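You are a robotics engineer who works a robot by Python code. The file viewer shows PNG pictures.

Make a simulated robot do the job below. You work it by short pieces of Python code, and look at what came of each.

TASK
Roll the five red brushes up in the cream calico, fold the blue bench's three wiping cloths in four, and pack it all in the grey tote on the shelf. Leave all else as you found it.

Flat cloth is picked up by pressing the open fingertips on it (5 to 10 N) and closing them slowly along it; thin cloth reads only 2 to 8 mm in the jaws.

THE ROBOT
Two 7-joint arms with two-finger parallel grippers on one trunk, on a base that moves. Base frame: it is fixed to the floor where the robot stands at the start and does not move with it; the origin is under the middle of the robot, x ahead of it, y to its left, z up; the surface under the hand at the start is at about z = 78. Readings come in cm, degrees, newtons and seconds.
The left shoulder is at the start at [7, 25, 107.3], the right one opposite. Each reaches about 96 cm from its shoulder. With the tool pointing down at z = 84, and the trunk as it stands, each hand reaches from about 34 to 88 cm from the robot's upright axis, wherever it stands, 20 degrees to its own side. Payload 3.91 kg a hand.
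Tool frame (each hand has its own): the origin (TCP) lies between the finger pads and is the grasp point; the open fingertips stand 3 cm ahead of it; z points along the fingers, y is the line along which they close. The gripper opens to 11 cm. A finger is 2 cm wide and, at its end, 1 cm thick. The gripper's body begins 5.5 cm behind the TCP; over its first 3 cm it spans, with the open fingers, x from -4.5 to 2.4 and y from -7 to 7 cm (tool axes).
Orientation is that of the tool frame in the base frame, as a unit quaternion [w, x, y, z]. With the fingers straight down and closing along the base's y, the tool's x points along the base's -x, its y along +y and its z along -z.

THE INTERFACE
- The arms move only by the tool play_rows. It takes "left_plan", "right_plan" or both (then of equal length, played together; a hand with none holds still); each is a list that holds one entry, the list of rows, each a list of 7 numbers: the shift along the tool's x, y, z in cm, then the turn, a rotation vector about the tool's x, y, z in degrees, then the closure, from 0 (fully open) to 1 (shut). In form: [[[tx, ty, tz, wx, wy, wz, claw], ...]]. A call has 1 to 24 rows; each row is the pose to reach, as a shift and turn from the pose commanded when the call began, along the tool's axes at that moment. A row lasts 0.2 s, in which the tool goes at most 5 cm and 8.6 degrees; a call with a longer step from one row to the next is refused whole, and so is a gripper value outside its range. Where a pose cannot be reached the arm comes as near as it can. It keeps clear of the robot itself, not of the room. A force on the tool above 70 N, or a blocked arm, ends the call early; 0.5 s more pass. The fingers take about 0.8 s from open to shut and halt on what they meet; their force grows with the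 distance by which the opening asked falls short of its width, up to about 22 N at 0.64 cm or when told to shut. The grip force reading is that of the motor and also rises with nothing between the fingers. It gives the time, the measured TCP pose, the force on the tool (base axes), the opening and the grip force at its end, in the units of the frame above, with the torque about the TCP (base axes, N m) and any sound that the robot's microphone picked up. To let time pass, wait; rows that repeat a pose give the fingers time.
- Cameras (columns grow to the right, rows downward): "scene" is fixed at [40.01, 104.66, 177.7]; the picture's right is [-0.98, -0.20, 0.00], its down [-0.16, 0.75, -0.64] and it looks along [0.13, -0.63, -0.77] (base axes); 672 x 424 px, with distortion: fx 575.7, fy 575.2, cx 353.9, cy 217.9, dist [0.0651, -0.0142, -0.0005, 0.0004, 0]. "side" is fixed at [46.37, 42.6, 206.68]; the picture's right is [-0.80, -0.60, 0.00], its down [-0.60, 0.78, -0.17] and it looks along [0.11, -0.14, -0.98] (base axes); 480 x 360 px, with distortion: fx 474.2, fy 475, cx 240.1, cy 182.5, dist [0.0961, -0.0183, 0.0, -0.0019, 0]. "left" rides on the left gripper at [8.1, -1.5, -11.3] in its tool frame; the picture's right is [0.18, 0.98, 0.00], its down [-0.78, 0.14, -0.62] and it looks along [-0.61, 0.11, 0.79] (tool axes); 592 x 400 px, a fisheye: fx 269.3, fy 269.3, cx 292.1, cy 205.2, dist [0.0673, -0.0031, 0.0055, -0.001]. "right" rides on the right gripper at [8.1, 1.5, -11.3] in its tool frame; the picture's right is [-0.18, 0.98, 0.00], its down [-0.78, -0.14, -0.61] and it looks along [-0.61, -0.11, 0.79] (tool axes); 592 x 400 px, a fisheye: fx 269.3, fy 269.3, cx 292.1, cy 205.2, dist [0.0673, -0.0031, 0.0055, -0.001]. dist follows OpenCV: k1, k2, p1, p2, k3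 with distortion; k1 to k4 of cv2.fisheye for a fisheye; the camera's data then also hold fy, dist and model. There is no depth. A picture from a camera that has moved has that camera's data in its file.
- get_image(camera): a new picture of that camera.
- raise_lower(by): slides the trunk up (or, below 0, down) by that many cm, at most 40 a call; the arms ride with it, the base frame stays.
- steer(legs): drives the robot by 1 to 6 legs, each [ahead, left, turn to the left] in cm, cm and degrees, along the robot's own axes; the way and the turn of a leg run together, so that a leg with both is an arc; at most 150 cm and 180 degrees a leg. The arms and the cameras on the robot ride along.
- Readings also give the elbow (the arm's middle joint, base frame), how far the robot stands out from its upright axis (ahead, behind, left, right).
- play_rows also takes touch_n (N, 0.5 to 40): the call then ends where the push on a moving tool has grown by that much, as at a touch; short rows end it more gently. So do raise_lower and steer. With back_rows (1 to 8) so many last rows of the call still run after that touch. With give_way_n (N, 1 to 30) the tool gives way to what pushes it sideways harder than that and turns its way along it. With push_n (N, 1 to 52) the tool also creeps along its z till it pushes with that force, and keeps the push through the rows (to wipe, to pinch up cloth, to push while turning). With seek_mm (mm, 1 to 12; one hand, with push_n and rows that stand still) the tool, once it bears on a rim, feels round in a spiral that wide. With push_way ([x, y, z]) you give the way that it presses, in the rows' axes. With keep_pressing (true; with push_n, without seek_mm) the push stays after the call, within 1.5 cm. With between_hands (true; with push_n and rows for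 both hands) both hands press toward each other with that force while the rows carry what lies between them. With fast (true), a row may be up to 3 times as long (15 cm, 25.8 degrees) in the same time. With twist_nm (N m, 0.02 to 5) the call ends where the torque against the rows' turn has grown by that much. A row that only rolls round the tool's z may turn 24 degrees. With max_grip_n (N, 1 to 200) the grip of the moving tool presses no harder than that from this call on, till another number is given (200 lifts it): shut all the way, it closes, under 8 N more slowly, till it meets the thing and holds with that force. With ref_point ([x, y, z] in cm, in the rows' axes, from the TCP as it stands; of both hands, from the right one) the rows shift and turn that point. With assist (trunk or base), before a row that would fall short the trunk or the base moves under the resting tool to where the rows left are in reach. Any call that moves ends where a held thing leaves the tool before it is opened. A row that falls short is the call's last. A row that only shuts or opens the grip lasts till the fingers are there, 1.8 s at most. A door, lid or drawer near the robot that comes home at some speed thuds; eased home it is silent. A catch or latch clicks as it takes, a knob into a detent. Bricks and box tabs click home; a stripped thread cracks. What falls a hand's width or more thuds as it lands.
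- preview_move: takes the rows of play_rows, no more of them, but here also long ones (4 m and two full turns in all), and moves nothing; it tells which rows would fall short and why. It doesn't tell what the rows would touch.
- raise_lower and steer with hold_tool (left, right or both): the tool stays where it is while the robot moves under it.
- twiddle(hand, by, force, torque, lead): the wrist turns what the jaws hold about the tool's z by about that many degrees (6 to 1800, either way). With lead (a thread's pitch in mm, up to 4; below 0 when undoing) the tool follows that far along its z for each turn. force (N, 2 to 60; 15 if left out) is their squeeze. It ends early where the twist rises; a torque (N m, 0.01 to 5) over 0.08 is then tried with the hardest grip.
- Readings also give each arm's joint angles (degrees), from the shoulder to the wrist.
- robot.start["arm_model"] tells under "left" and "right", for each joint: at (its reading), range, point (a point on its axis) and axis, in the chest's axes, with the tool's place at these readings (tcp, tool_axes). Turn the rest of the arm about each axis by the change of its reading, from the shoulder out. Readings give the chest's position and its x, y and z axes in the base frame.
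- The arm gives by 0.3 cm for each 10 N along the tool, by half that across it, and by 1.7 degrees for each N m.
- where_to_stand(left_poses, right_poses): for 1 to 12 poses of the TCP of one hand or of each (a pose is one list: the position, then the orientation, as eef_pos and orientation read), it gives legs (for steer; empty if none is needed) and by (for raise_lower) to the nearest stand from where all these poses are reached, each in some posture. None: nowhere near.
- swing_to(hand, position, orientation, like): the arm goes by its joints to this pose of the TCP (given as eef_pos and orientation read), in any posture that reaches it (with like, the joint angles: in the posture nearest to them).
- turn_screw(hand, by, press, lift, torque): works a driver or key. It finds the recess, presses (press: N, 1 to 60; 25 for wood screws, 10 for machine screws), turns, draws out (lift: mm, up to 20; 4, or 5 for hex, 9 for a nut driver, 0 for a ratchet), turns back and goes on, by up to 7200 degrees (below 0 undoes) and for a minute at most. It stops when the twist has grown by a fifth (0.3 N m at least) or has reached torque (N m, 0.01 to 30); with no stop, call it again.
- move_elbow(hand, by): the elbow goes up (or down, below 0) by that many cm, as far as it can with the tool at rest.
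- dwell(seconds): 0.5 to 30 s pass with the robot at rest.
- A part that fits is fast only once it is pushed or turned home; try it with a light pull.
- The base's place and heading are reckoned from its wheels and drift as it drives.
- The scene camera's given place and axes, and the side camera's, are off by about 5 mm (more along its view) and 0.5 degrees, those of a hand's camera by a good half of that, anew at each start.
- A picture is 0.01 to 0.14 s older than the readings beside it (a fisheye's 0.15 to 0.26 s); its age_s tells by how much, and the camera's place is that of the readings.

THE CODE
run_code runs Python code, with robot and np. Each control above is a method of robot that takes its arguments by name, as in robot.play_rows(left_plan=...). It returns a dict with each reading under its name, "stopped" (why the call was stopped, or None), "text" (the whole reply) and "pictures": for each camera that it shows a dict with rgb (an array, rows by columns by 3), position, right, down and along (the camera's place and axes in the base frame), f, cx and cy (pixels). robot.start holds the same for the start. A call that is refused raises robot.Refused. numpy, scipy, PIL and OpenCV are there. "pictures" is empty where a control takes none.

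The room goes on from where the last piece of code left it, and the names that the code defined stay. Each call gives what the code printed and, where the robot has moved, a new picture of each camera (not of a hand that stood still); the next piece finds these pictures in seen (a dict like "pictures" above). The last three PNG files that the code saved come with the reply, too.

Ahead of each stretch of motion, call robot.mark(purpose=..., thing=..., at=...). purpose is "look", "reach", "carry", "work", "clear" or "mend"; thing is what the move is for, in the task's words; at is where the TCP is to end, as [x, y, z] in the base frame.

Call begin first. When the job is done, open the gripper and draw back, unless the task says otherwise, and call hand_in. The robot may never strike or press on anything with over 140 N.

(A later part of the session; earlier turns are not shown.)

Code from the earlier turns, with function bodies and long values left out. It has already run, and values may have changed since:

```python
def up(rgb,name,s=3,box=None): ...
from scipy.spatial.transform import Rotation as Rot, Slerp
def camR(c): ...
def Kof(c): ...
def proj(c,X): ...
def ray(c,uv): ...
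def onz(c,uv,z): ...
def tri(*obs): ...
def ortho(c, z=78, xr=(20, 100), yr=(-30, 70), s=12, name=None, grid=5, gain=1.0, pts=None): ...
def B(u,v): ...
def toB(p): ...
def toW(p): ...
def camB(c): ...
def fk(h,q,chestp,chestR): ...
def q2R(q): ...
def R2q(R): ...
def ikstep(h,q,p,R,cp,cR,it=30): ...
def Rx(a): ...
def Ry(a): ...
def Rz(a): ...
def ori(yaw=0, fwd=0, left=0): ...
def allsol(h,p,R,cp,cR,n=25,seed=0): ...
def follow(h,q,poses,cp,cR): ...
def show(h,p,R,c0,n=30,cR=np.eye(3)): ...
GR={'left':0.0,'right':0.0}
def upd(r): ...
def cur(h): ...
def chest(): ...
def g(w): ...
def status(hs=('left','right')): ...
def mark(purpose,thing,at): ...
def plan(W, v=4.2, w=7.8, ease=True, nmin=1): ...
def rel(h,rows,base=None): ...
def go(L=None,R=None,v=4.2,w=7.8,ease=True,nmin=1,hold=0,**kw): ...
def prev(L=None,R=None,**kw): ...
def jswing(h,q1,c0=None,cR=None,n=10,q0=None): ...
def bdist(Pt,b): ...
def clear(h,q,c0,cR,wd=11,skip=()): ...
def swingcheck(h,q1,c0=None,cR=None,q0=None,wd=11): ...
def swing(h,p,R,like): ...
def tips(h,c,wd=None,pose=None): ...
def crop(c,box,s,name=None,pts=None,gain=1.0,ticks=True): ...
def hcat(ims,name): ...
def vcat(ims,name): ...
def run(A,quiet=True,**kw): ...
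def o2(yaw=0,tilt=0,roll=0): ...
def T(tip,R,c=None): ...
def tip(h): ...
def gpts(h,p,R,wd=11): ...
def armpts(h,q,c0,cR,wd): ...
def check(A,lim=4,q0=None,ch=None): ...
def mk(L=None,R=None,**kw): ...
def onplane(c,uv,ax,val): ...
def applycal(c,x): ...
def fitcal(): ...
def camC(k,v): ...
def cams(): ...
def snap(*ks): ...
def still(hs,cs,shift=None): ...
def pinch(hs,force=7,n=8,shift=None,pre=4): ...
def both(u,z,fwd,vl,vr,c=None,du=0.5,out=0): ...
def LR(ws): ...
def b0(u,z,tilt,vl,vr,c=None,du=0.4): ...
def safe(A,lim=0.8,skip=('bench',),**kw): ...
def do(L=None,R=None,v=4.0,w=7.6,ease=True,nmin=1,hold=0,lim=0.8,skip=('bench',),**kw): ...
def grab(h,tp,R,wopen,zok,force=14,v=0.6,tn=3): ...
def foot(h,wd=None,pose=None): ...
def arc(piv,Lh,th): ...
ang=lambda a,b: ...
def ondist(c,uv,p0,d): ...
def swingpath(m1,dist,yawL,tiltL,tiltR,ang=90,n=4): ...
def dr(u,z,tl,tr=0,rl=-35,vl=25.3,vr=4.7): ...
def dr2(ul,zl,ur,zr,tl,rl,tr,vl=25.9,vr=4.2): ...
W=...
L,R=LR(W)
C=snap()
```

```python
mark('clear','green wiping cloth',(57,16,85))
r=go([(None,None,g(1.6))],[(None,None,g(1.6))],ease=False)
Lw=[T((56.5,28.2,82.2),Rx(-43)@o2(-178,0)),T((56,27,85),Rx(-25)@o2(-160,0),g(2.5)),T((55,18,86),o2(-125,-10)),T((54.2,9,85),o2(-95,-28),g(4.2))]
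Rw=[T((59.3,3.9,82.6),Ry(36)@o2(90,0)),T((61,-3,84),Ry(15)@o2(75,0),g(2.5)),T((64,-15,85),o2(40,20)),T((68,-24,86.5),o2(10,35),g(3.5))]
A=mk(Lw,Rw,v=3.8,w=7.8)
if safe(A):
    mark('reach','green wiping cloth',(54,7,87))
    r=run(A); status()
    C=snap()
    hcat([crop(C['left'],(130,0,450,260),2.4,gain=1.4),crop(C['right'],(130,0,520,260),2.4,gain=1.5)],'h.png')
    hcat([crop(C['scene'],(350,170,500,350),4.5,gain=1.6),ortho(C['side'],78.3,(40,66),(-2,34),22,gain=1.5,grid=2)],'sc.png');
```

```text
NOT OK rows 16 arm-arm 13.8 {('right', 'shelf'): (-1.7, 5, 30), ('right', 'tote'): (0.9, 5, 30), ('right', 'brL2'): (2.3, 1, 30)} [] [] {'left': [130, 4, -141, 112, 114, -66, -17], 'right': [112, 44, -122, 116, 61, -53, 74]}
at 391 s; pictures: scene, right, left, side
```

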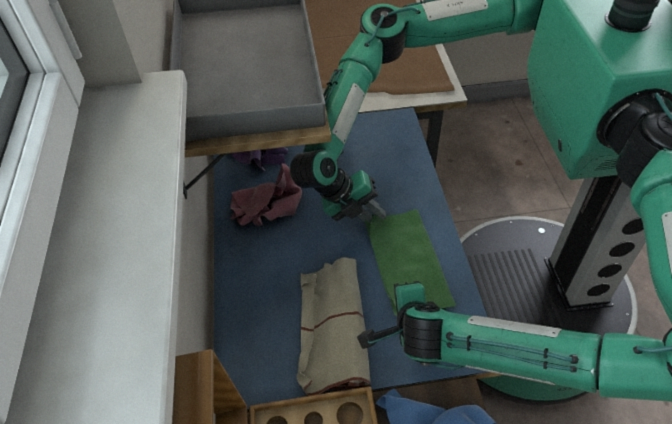

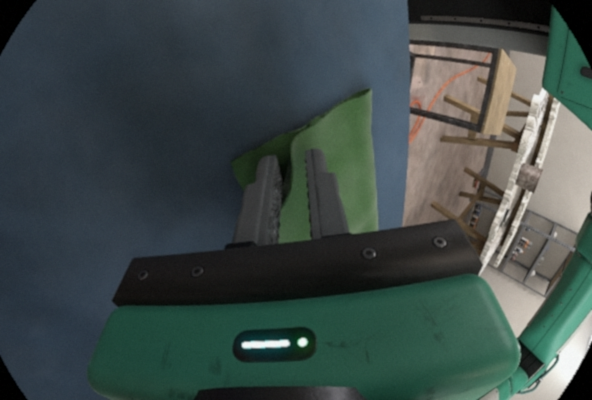

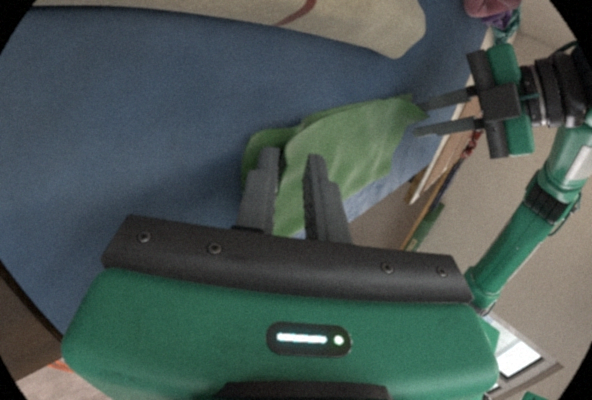

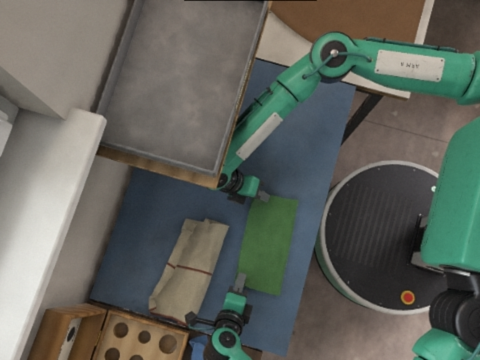

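```python
Rw=[T((59.0,2.8,81.8),Ry(36)@o2(90,0)),T((57,-5,81.5),Ry(12)@o2(75,0),g(2.5)),T((60,-16,83),o2(40,20)),T((68,-24,86.5),o2(10,35),g(3.5))]
A=mk(Lw,Rw,v=3.8,w=7.8)
if safe(A):
    mark('reach','green wiping cloth',(54,7,87))
    r=run(A); status()
    C=snap()
    hcat([crop(C['left'],(130,0,450,260),2.4,gain=1.4),crop(C['right'],(130,0,520,260),2.4,gain=1.5)],'h.png')
    hcat([crop(C['scene'],(350,170,500,350),4.5,gain=1.6),ortho(C['side'],78.3,(40,66),(-2,34),22,gain=1.5,grid=2)],'sc.png');
```

```text
OK rows 17 arm-arm 13.8 {('right', 'shelf'): (1.7, 2, 33)} [] [] {'left': [130, 5, -141, 112, 114, -67, -17], 'right': [111, 45, -121, 116, 61, -54, 74]}
left p [54.26  7.63 87.73] z [ 0.04  0.47 -0.88] x [0.08 0.88 0.47] w 4.07 gf 0.1 F [-0.  -0.1 -0.1] q [ 113   20 -120  112   98  -90  -10] elb [ 47.  32. 121.]
right p [ 66.26 -24.28  88.87] z [ 0.56  0.1  -0.82] x [-0.81 -0.15 -0.57] w 3.51 gf 0.1 F [-0.6 -0.2  1.1] q [ 111   45 -120  117   61  -55   74] elb [ 39. -57. 117.]
t 395.6 stopped None chest [  5.1  -5.3 107.4]
at 396 s; pictures: scene, right, left, side, h.png, sc.png
```

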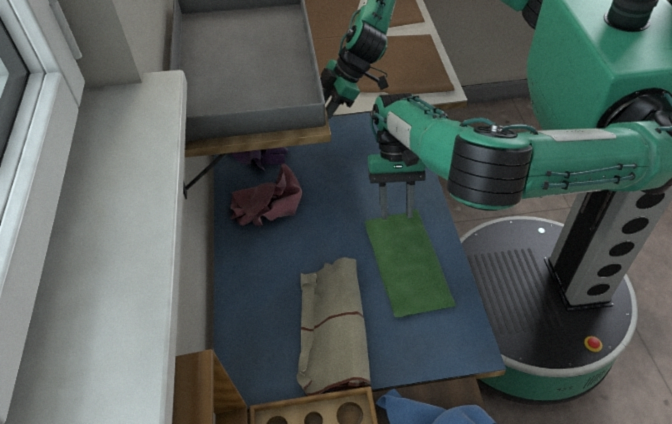

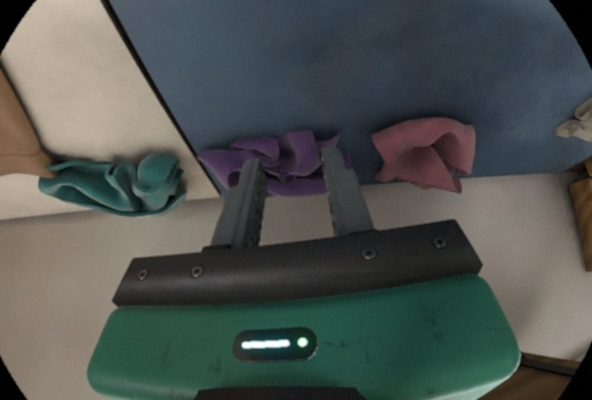

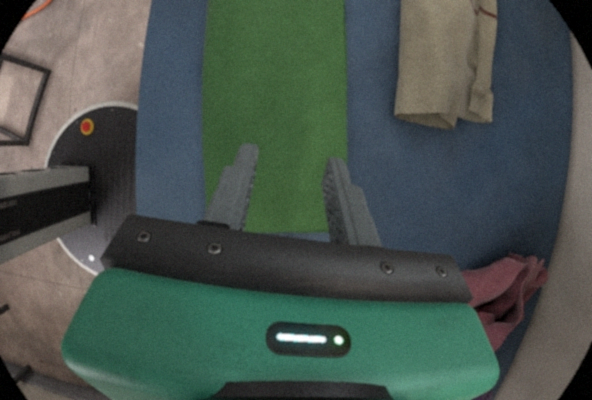

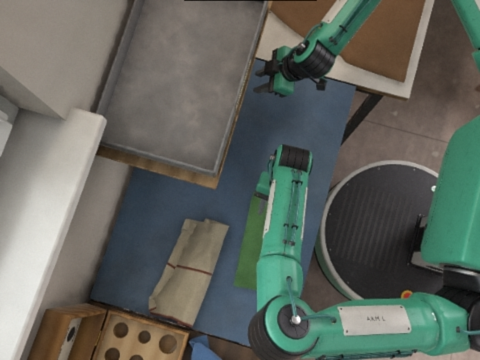

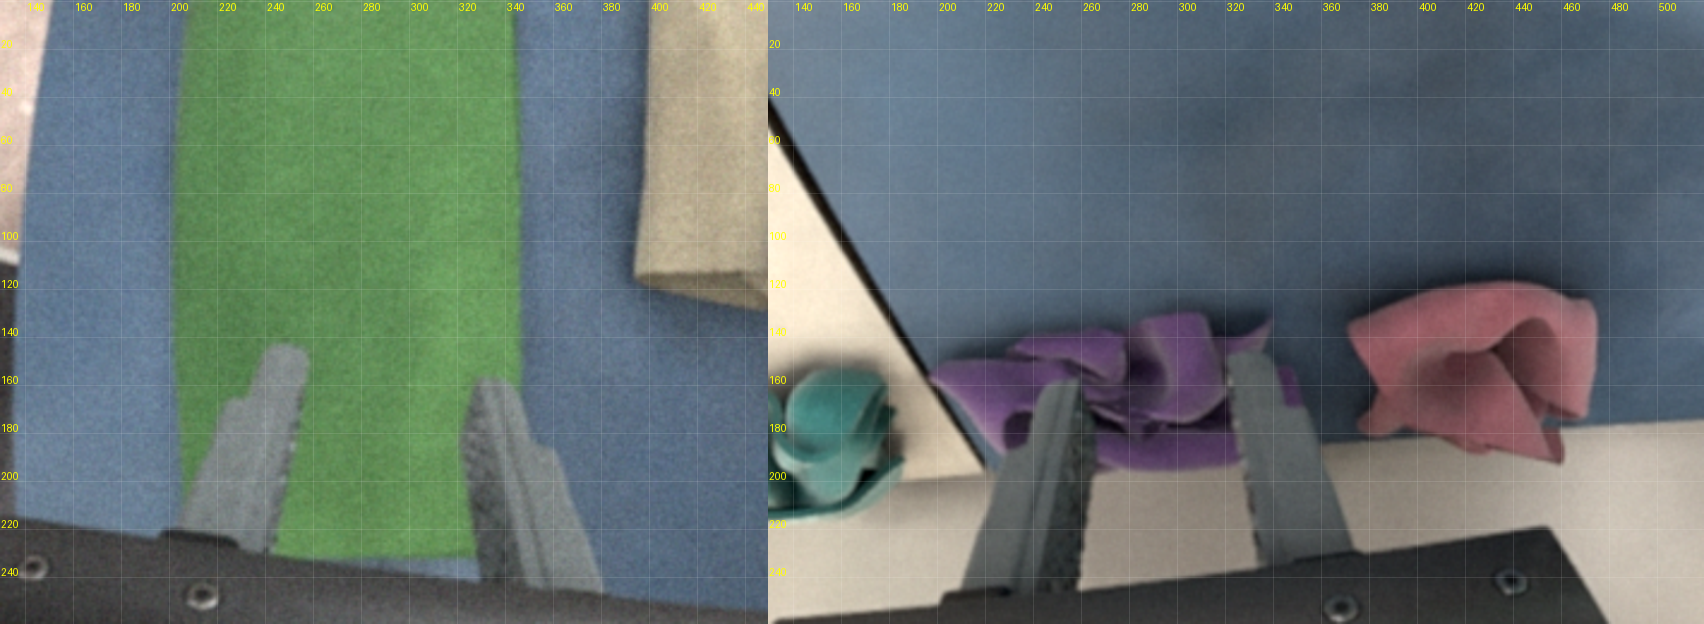

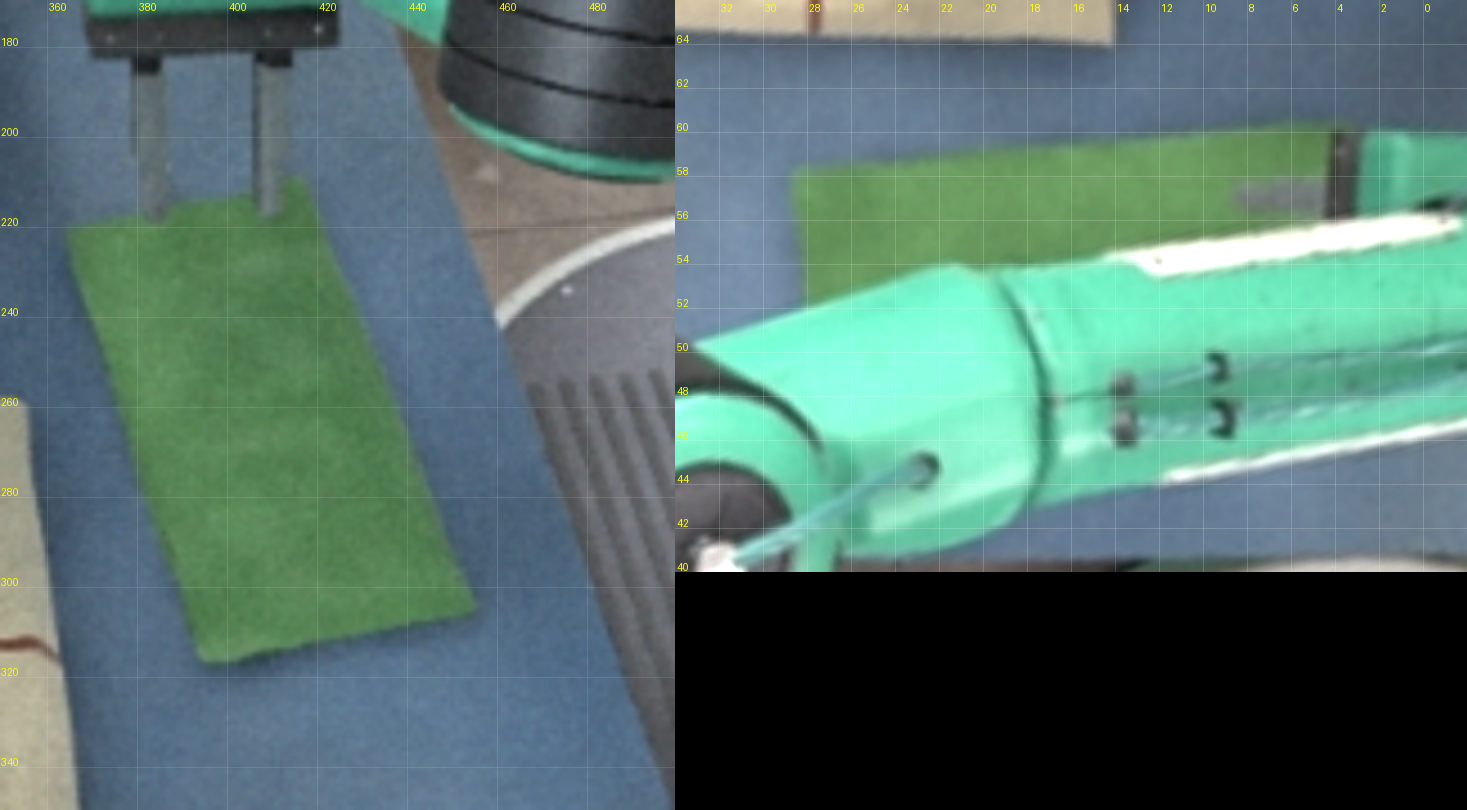

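```python
print([onz(C['left'],p,78.2).round(1).tolist() for p in [(243,231),(327,231),(204,180),(346,150),(207,2),(343,2)]])
print([onz(C['scene'],p,78.3).round(1).tolist() for p in [(364,220),(415,209),(455,305),(394,317)]])
```

```text
[[50.9, 2.9, 78.2], [58.5, 3.3, 78.2], [47.3, 7.3, 78.2], [59.6, 10.7, 78.2], [46.2, 23.6, 78.2], [58.5, 24.7, 78.2]]
[[60.3, 2.8, 78.3], [48.4, 1.3, 78.3], [45.8, 27.2, 78.3], [58.3, 28.2, 78.3]]
at 396 s; pictures: none, as the robot has not moved
```

```python
def pinch2(h,force=7.5,n=7,pre=3,shift=None):
    cs={h:[(GR[h],0)]*pre+[(GR[h]+(1-GR[h])*k/n,k/n) for k in range(1,n+1)]+[(1.0,1)]*2}
    R=cur(h)[1]
    return run(still([h],cs,None if shift is None else {h:shift}),push_n=force,push_way=[float(x) for x in R.T@np.array([0,0,-1.])])
RF=o2(-86,-45)
mark('reach','green wiping cloth',(53.9,2.9,80.8))
r=do([T((53.9,6.0,82.5),o2(-88,-40)),T((53.8,5.1,80.2),RF)],None,v=2.5)
C0=snap('left')
r=go([T((53.8,5.0,79.1),RF)],None,v=1.0,touch_n=3,ease=False); print(tip('left').round(2),r['stopped'])
mark('work','fold the green wiping cloth',(53.9,2.9,80.8))
r=pinch2('left'); status(['left']); print(tip('left').round(2))
C=snap('left','right')
hcat([crop(c['left'],(150,60,450,260),2.6,gain=1.4) for c in (C0,C)],'h.png');
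```

```text
OK rows 4 arm-arm 4.7 {} [] [] {'left': [105, 3, -126, 98, 103, -99, 0]}
[53.81  5.03 79.12] None
left p [54.01  2.81 80.79] z [-0.05  0.71 -0.71] x [-0.05  0.7   0.71] w 0.5 gf 3.6 F [-0.9 -0.3  8.3] q [ 104    2 -126   97  102  -99    1] elb [ 51.  20. 116.]
t 405.2 stopped None chest [  5.   -5.4 107.5]
[53.85  4.93 78.67]
at 405 s; pictures: scene, left, side, h.png
```

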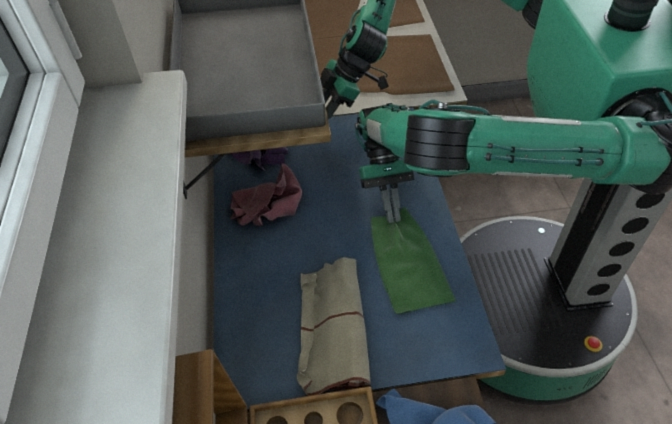

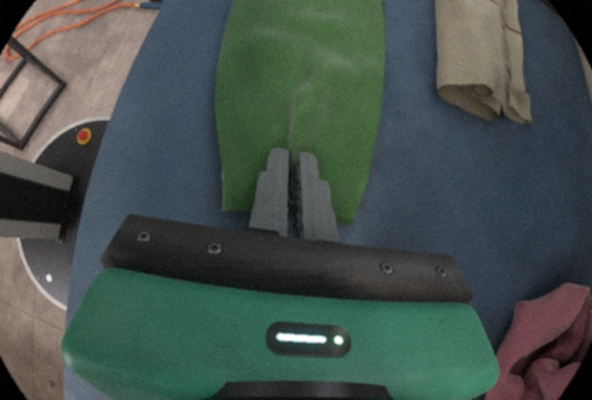

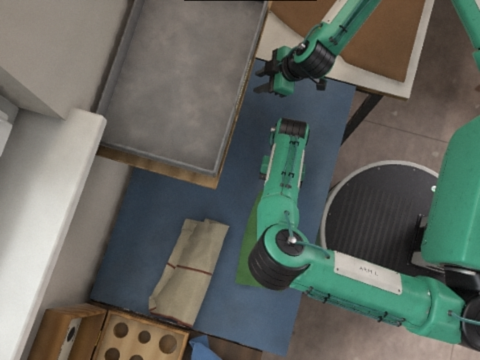

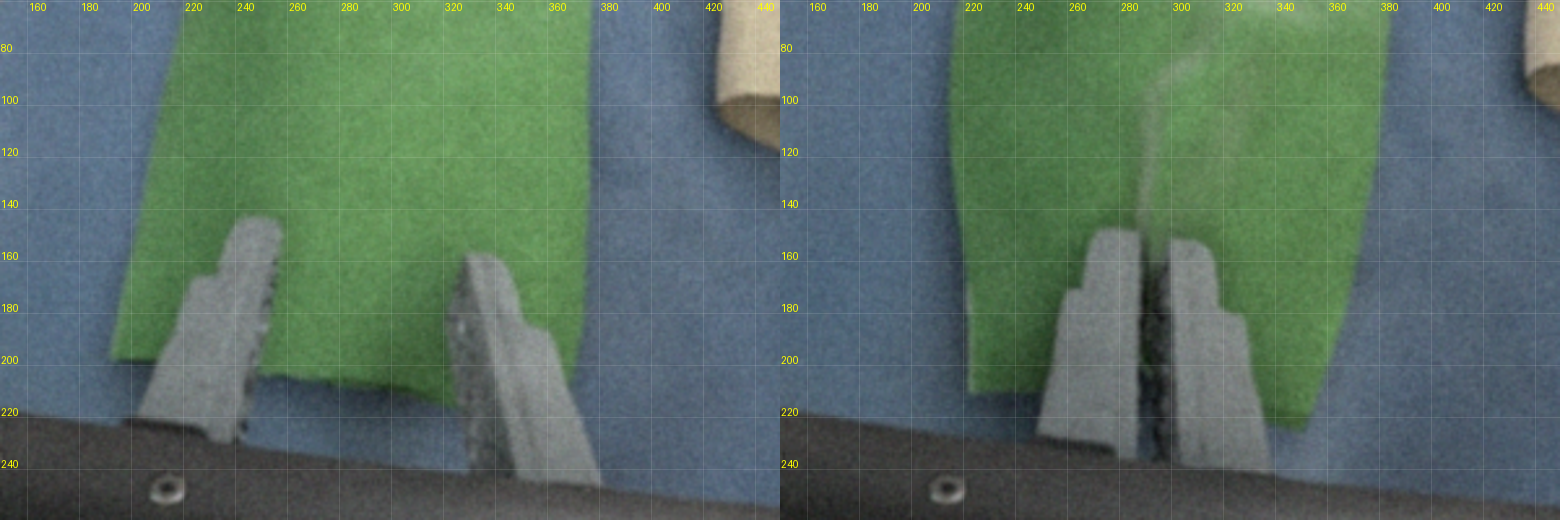

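```python
def farc(th,rad,v0=15.7,u0=53.05,du=-0.07,t0=-45,t1=44,yaw=-86):
    v=v0+rad*np.cos(np.radians(th)); z=78.6+rad*np.sin(np.radians(th)); s=(180-th)/170
    return T((u0+du*(v-v0),v,z),o2(yaw,t0+(t1-t0)*min(1,s*1.15)))
r=do([farc(165,10.6),farc(140,10.3),farc(115,10.1)],None,v=2.2)
status(['left'])
C=snap()
hcat([crop(C['left'],(150,0,450,260),2.6,gain=1.4),crop(C['scene'],(350,170,500,350),4,gain=1.6)],'h.png');
```

```text
OK rows 8 arm-arm 5.5 {} [] [] {'left': [113, 39, -114, 118, 101, -80, -12]}
left p [53.25 11.27 90.56] z [-0.    0.1  -0.99] x [-0.07  0.99  0.1 ] w 0.46 gf 2.3 F [-0.  -0.6  0.2] q [ 113   39 -114  119  100  -80  -10] elb [ 42.  43. 119.]
t 407.4 stopped None chest [  5.1  -5.3 107.4]
at 408 s; pictures: scene, left, side, h.png
```

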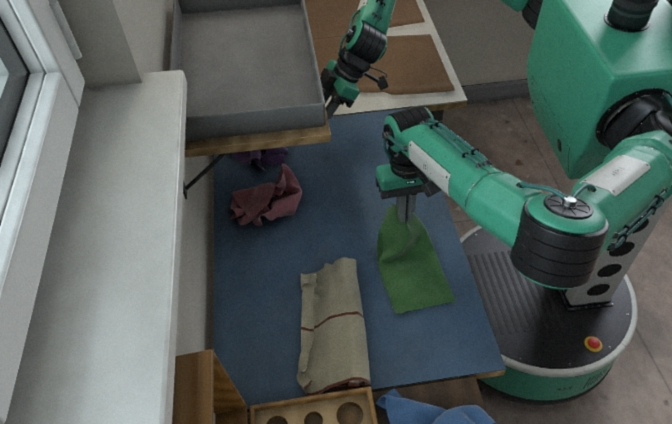

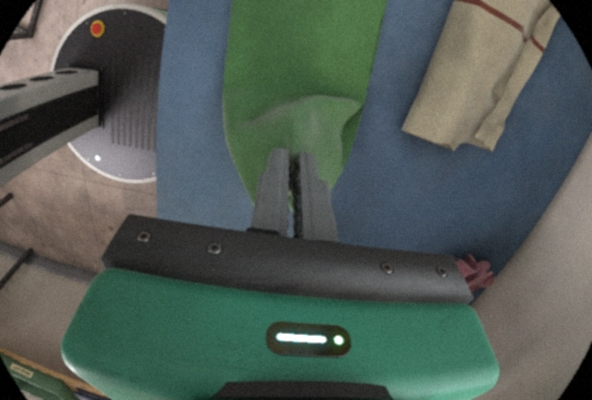

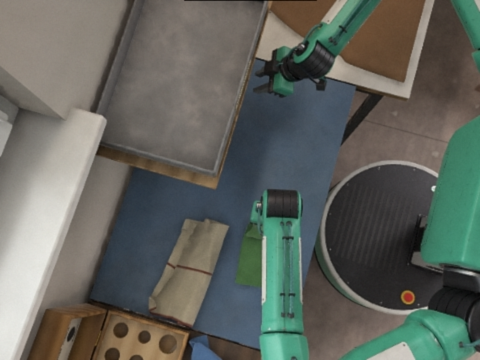

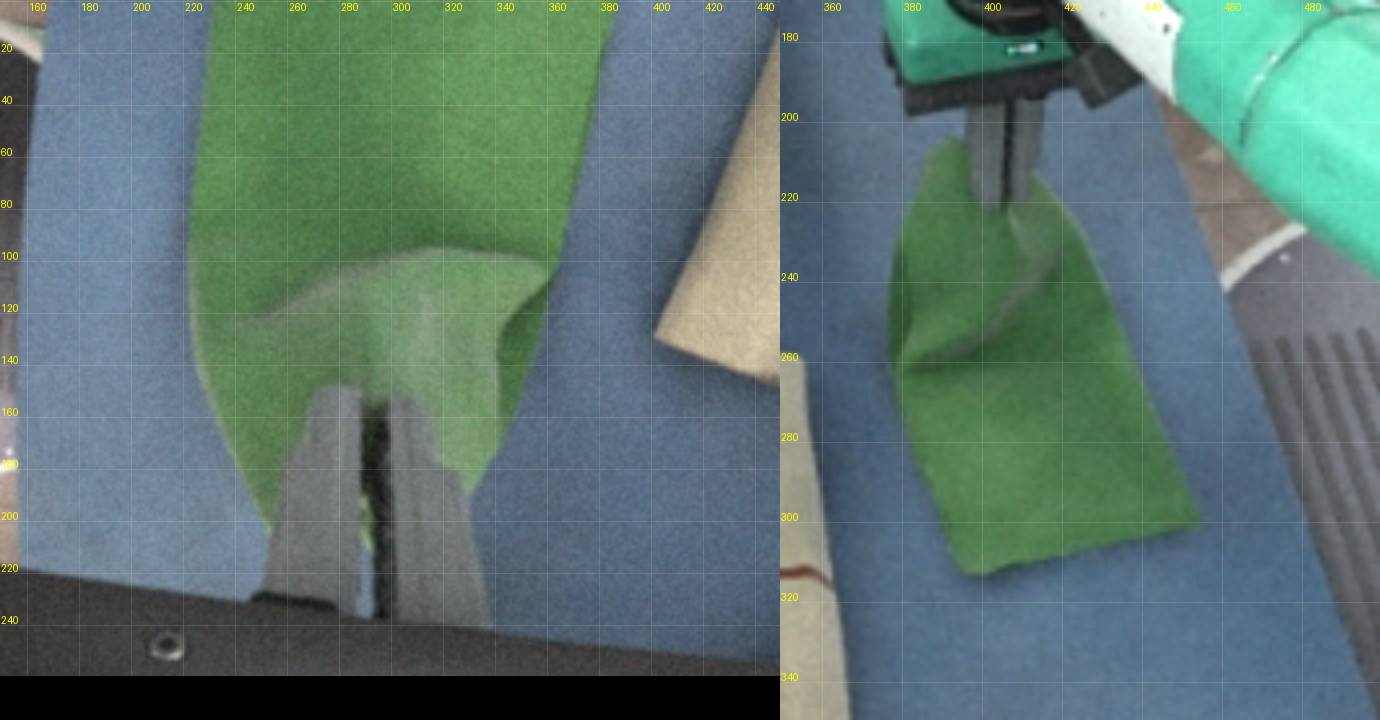

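```python
k=dict(v0=15.2)
r=do([farc(88,9.9,**k),farc(60,9.8,**k),farc(35,9.8,**k),farc(14,9.9,**k)],None,v=2.2)
status(['left']); print(tip('left').round(1))
C=snap()
hcat([crop(C['left'],(150,30,450,260),2.6,gain=1.4),crop(C['scene'],(360,220,480,340),5.5,gain=1.6)],'h.png')
ortho(C['side'],78.3,(42,64),(8,34),28,'o_side.png',gain=1.5,grid=2);
```

```text
OK rows 10 arm-arm 27.4 {} [] [] {'left': [94, 80, -111, 113, 127, -52, -73]}
left p [52.16 26.87 83.04] z [ 0.05 -0.69 -0.72] x [-0.05  0.72 -0.7 ] w 0.44 gf 2.2 F [0.4 0.3 0.6] q [  92   80 -109  114  126  -52  -72] elb [ 21.  59. 107.]
t 410.6 stopped None chest [  5.   -5.2 107.4]
[52.3 24.8 80.9]
at 411 s; pictures: scene, left, side, h.png, o_side.png
```

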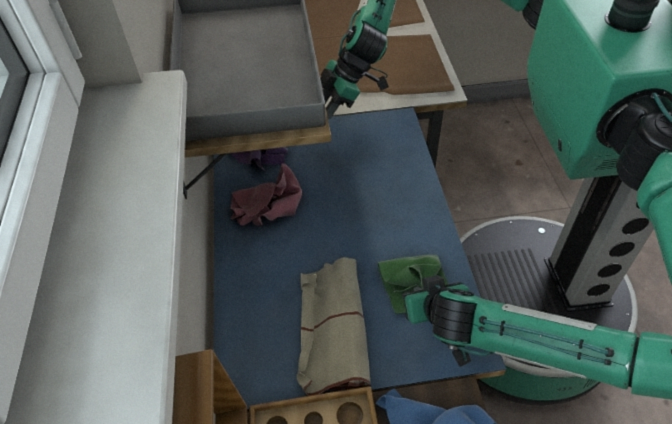

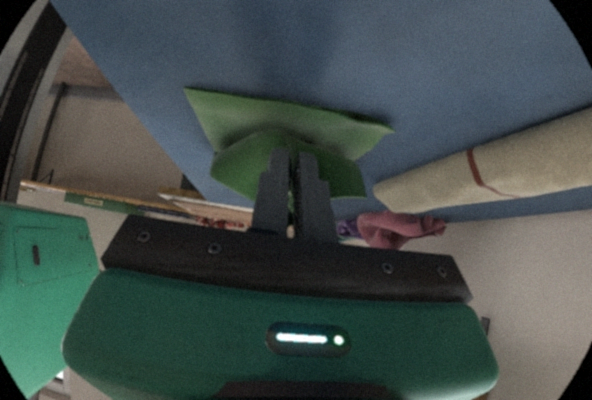

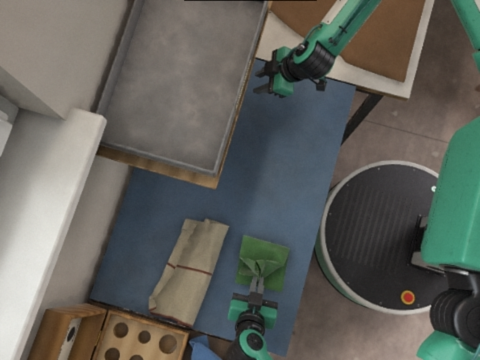

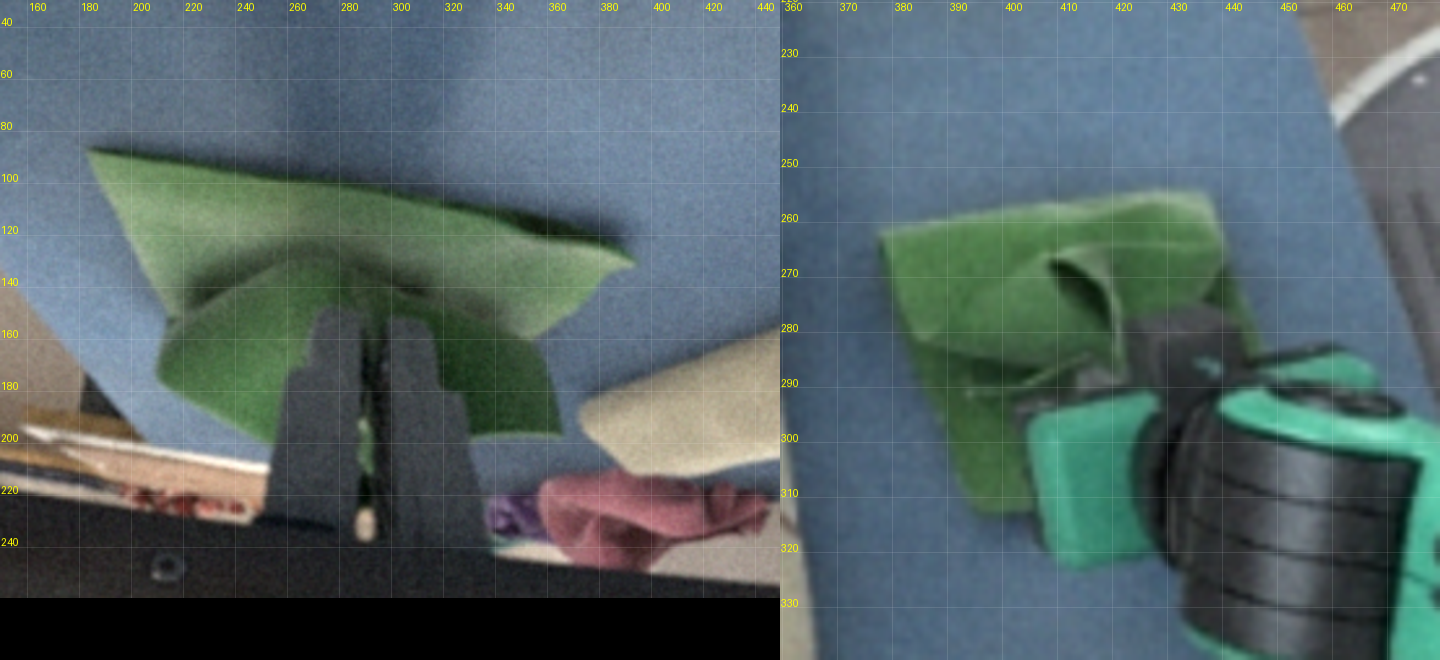

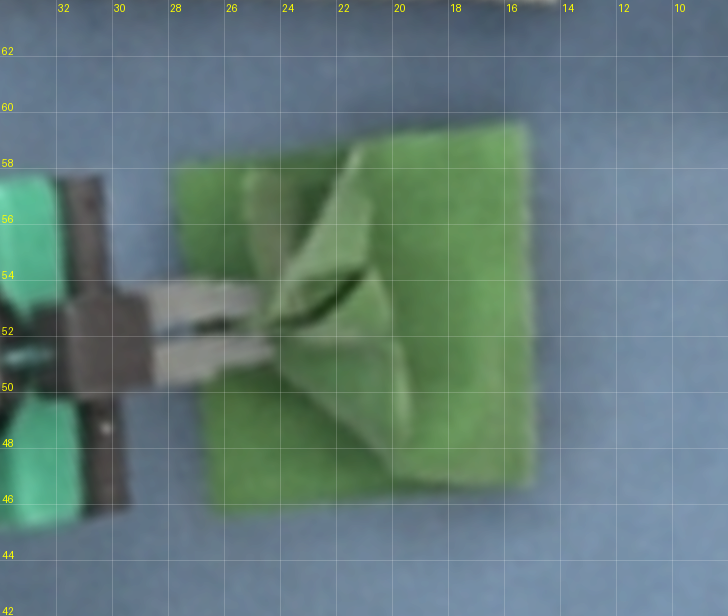

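```python
r=do([T((52.3,24.2,83.6),o2(-86,60)),T((52.4,22.3,86.2),o2(-86,78))],None,v=2.0,lim=0.3)
status(['left']); print(tip('left').round(1))
C=snap()
hcat([crop(C['left'],(150,30,450,260),2.6,gain=1.4),crop(C['scene'],(360,220,480,340),5.5,gain=1.6)],'h.png')
ortho(C['side'],78.3,(42,64),(8,34),28,'o_side.png',gain=1.5,grid=2);
```

```text
OK rows 6 arm-arm 37.6 {('left', 'bench'): (0.3, 5, 18), ('left', 'brown'): (2.7, 2, 26)} [] [] {'left': [48, 80, -69, 107, 164, -56, -103]}
left p [52.17 25.23 86.78] z [ 0.07 -0.98 -0.21] x [-0.02  0.21 -0.98] w 0.44 gf 2.6 F [ 0.6 -0.4 -0.3] q [  46   80  -67  108  164  -56 -102] elb [ 19.  59. 102.]
t 412.9 stopped None chest [  5.   -5.2 107.5]
[52.4 22.3 86.2]
at 413 s; pictures: scene, left, side, h.png, o_side.png
```

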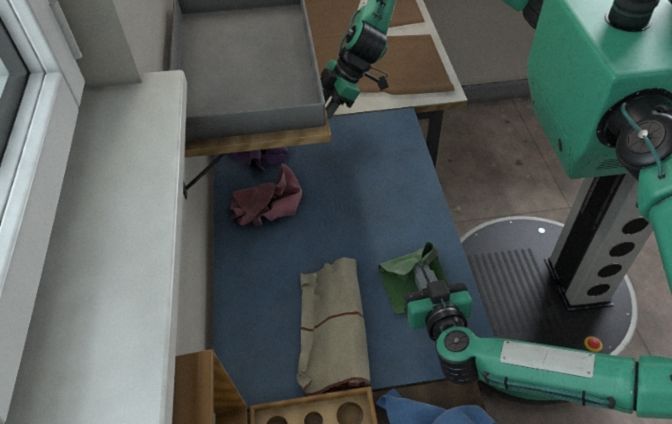

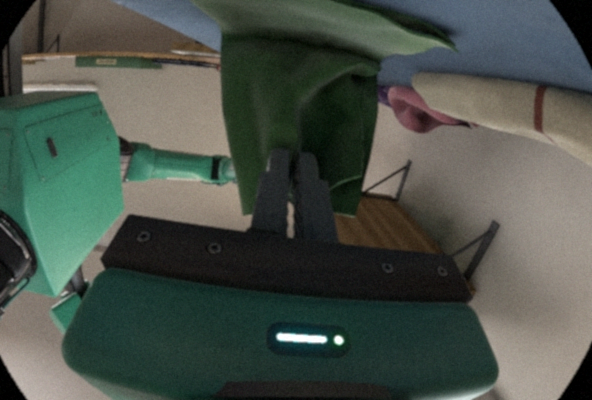

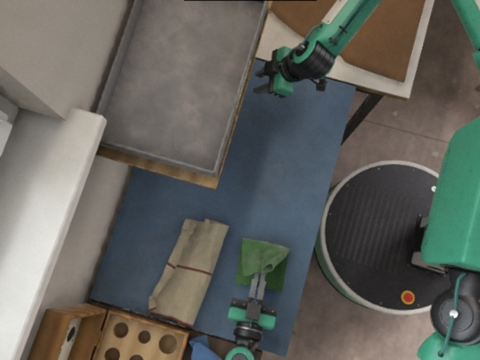

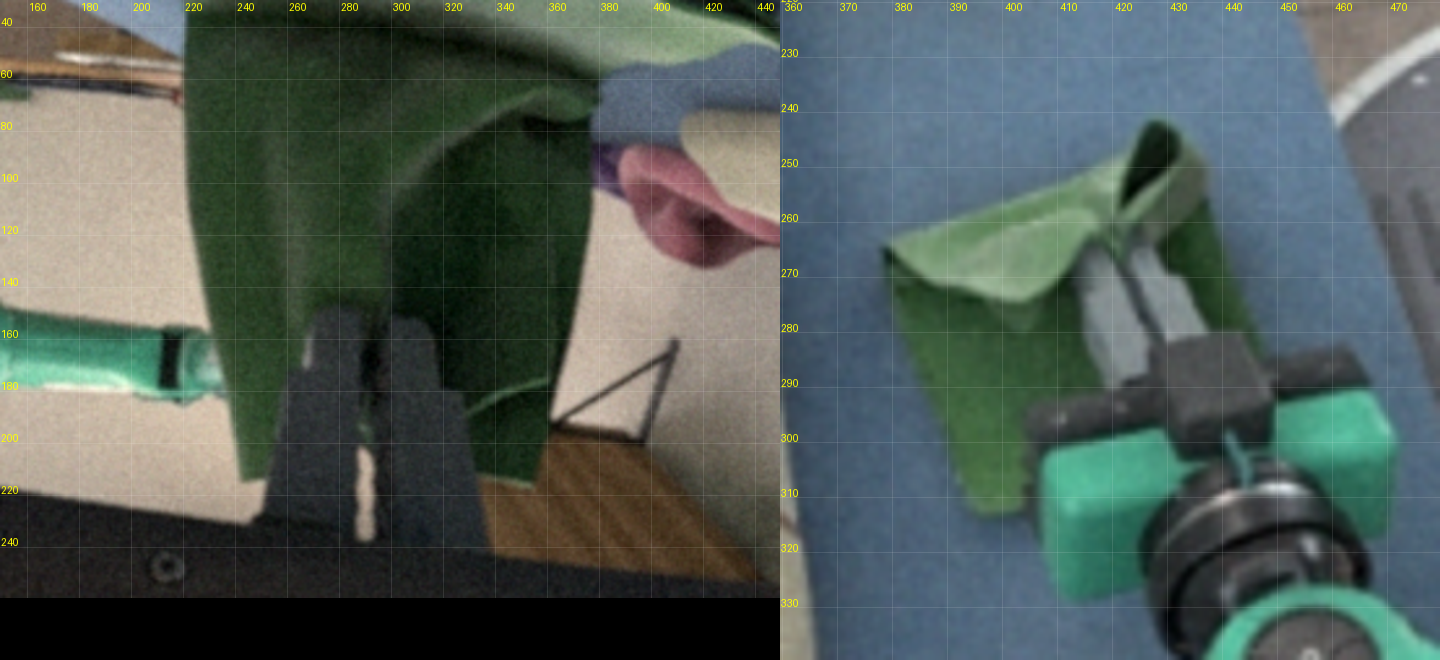

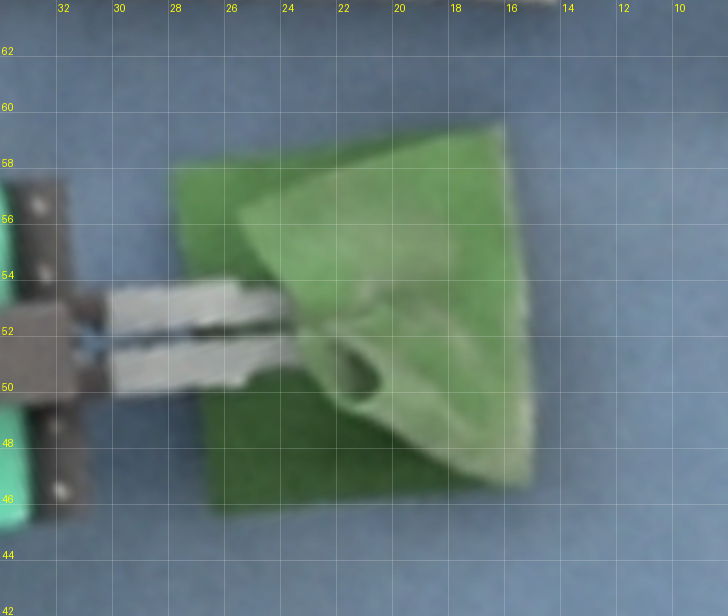

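```python
mark('clear','green wiping cloth',(52,33,92))
r=go([(None,None,g(3.0))],None,ease=False)
r=do([T((52.1,26,87.2),o2(-86,76)),T((52,29.5,89.5),o2(-86,58))],None,v=2.5,lim=0.2)
status(['left']); print(tip('left').round(1))
C=snap()
hcat([crop(C['left'],(150,0,450,230),2.6,gain=1.4),crop(C['scene'],(360,220,480,340),5.5,gain=1.6)],'h.png')
ortho(C['side'],78.3,(42,64),(8,34),28,'o_side.png',gain=1.5,grid=2);
```

```text
OK rows 5 arm-arm 37.6 {('left', 'bench'): (0.8, 0, 18), ('left', 'brown'): (0.8, 2, 26)} [] [] {'left': [64, 87, -73, 108, 144, -65, -83]}
left p [51.88 32.03 91.09] z [ 0.06 -0.84 -0.53] x [-0.03  0.53 -0.85] w 2.94 gf 0.1 F [ 0.2 -0.1 -0.5] q [ 54  87 -62 109 143 -64 -82] elb [ 15.  60. 106.]
t 416.0 stopped None chest [  5.   -5.2 107.5]
[52.1 29.5 89.5]
at 416 s; pictures: scene, left, side, h.png, o_side.png
```

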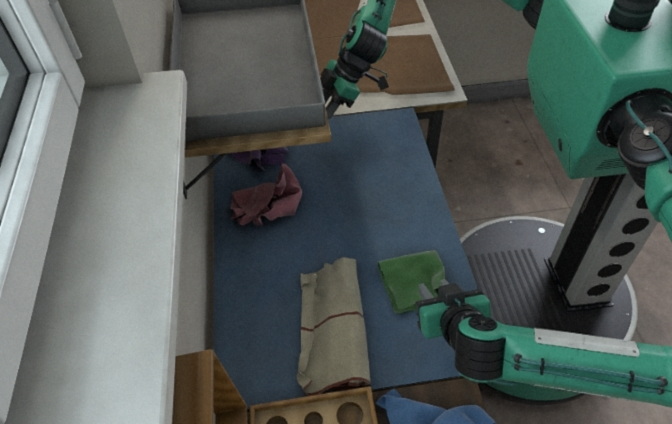

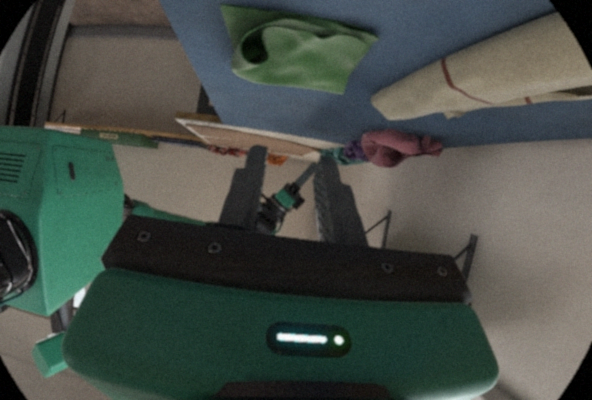

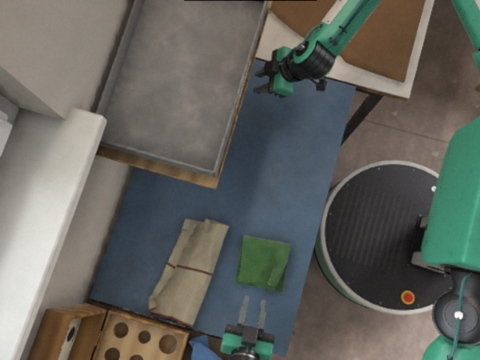

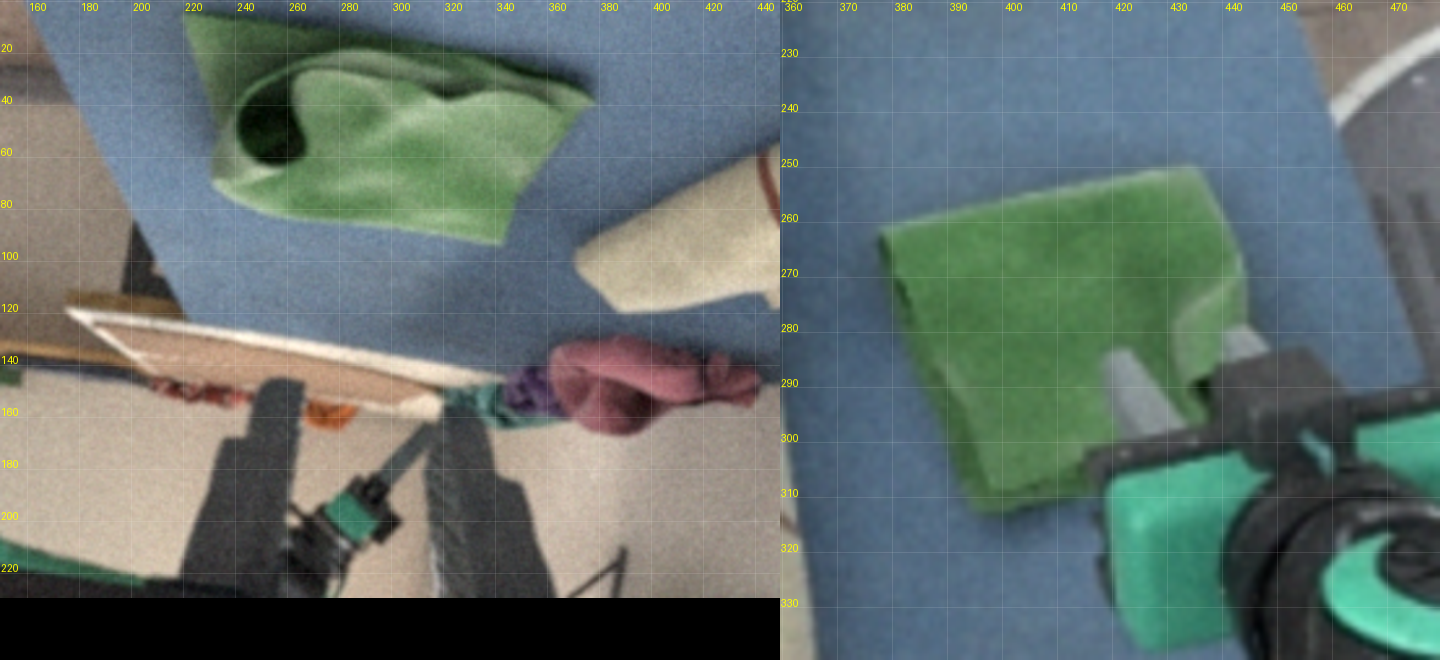

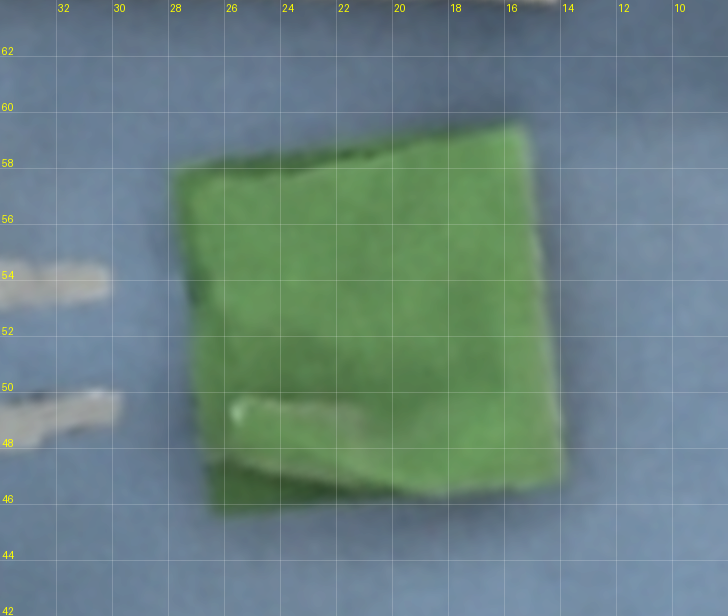

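```python
C=snap()
vcat([crop(C['right'],(185,105,360,205),8,gain=1.9),hcat([crop(C['right'],(360,105,485,205),6,gain=1.7),crop(C['scene'],(222,145,310,232),7,gain=2.2)],'h.png')],'h.png');
```

```text
at 416 s; pictures: h.png
```

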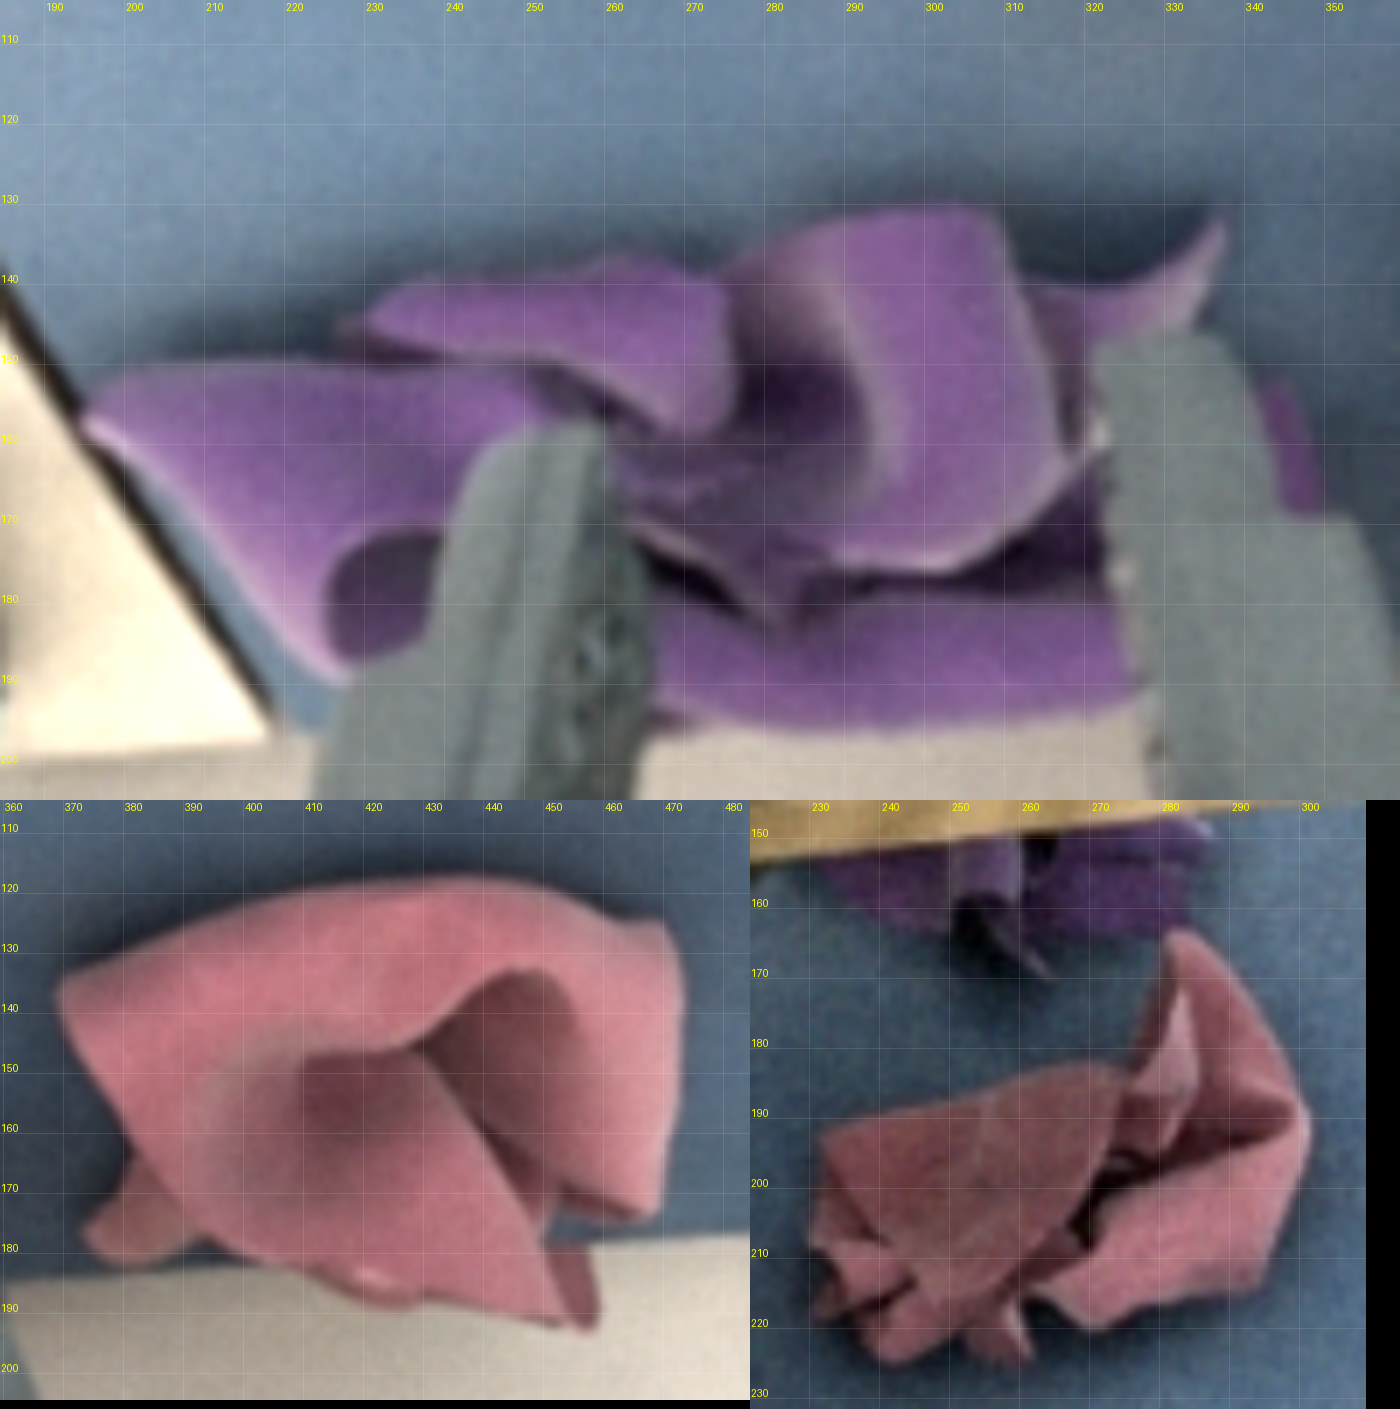

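```python
Lw=[T((52.5,27,86),o2(-86,40),g(1.5)),T((52.5,25,82),o2(-86,18),1.0),T((52,24.6,79.6),o2(-86,8)),T((49.8,24.6,79.3),o2(-86,8)),T((47.5,24.7,79.1),o2(-86,8))]
RP=o2(180,-38); R_=cur('right')[1]
Rw=[T(np.array((68,-24,86.4))+np.array((6,2,-1.6))*s,Rot.from_rotvec([0,0,0]).as_matrix()@Rz(-10*s)@Ry(-3*s)@R_@Rz(-180*s),g(4.0)) for s in (0.25,0.5,0.75,1.0)]
Rw[-1]=(Rw[-1][0],RP,g(4.0)); Rw.append(Rw[-1])
print(np.degrees(Rot.from_matrix((Rz(-10)@Ry(-3)@R_@Rz(-180))@RP.T).magnitude()))
A=mk(Lw,Rw,v=2.5,w=8.0)
if safe(A):
    mark('work','fold the green wiping cloth',(47.5,25.1,82))
    r=run(A); status()
    r=run(still(['left'],{'left':[(1.0,0)]*3}),push_n=5); print(tip('left').round(1))
    C=snap()
    crop(C['right'],(130,0,460,250),4,'h.png',gain=1.9)
    ortho(C['side'],78.3,(42,64),(8,34),28,'o_side.png',gain=1.5,grid=2);
```

```text
0.7928222899777714
OK rows 24 arm-arm 37.6 {} [] [] {'left': [62, 72, -71, 129, 83, -83, -31], 'right': [123, 22, -145, 105, 61, -39, -80]}
left p [47.41 25.14 82.08] z [ 0.01 -0.14 -0.99] x [-0.07  0.99 -0.14] w 0.0 gf 16.3 F [ 0.4 -0.  -0.5] q [ 62  73 -70 130  83 -82 -30] elb [ 24.  57. 102.]
right p [ 72.15 -22.2   87.15] z [ 0.61 -0.01 -0.79] x [ 0.79 -0.01  0.61] w 4.12 gf 0.1 F [-0.4  0.3  1. ] q [ 111   34 -125  106   58  -54  -92] elb [ 44. -51. 118.]
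t 421.9 stopped None chest [  5.1  -5.2 107.5]
[47.4 24.6 78.6]
at 423 s; pictures: scene, right, left, side, h.png, o_side.png
```

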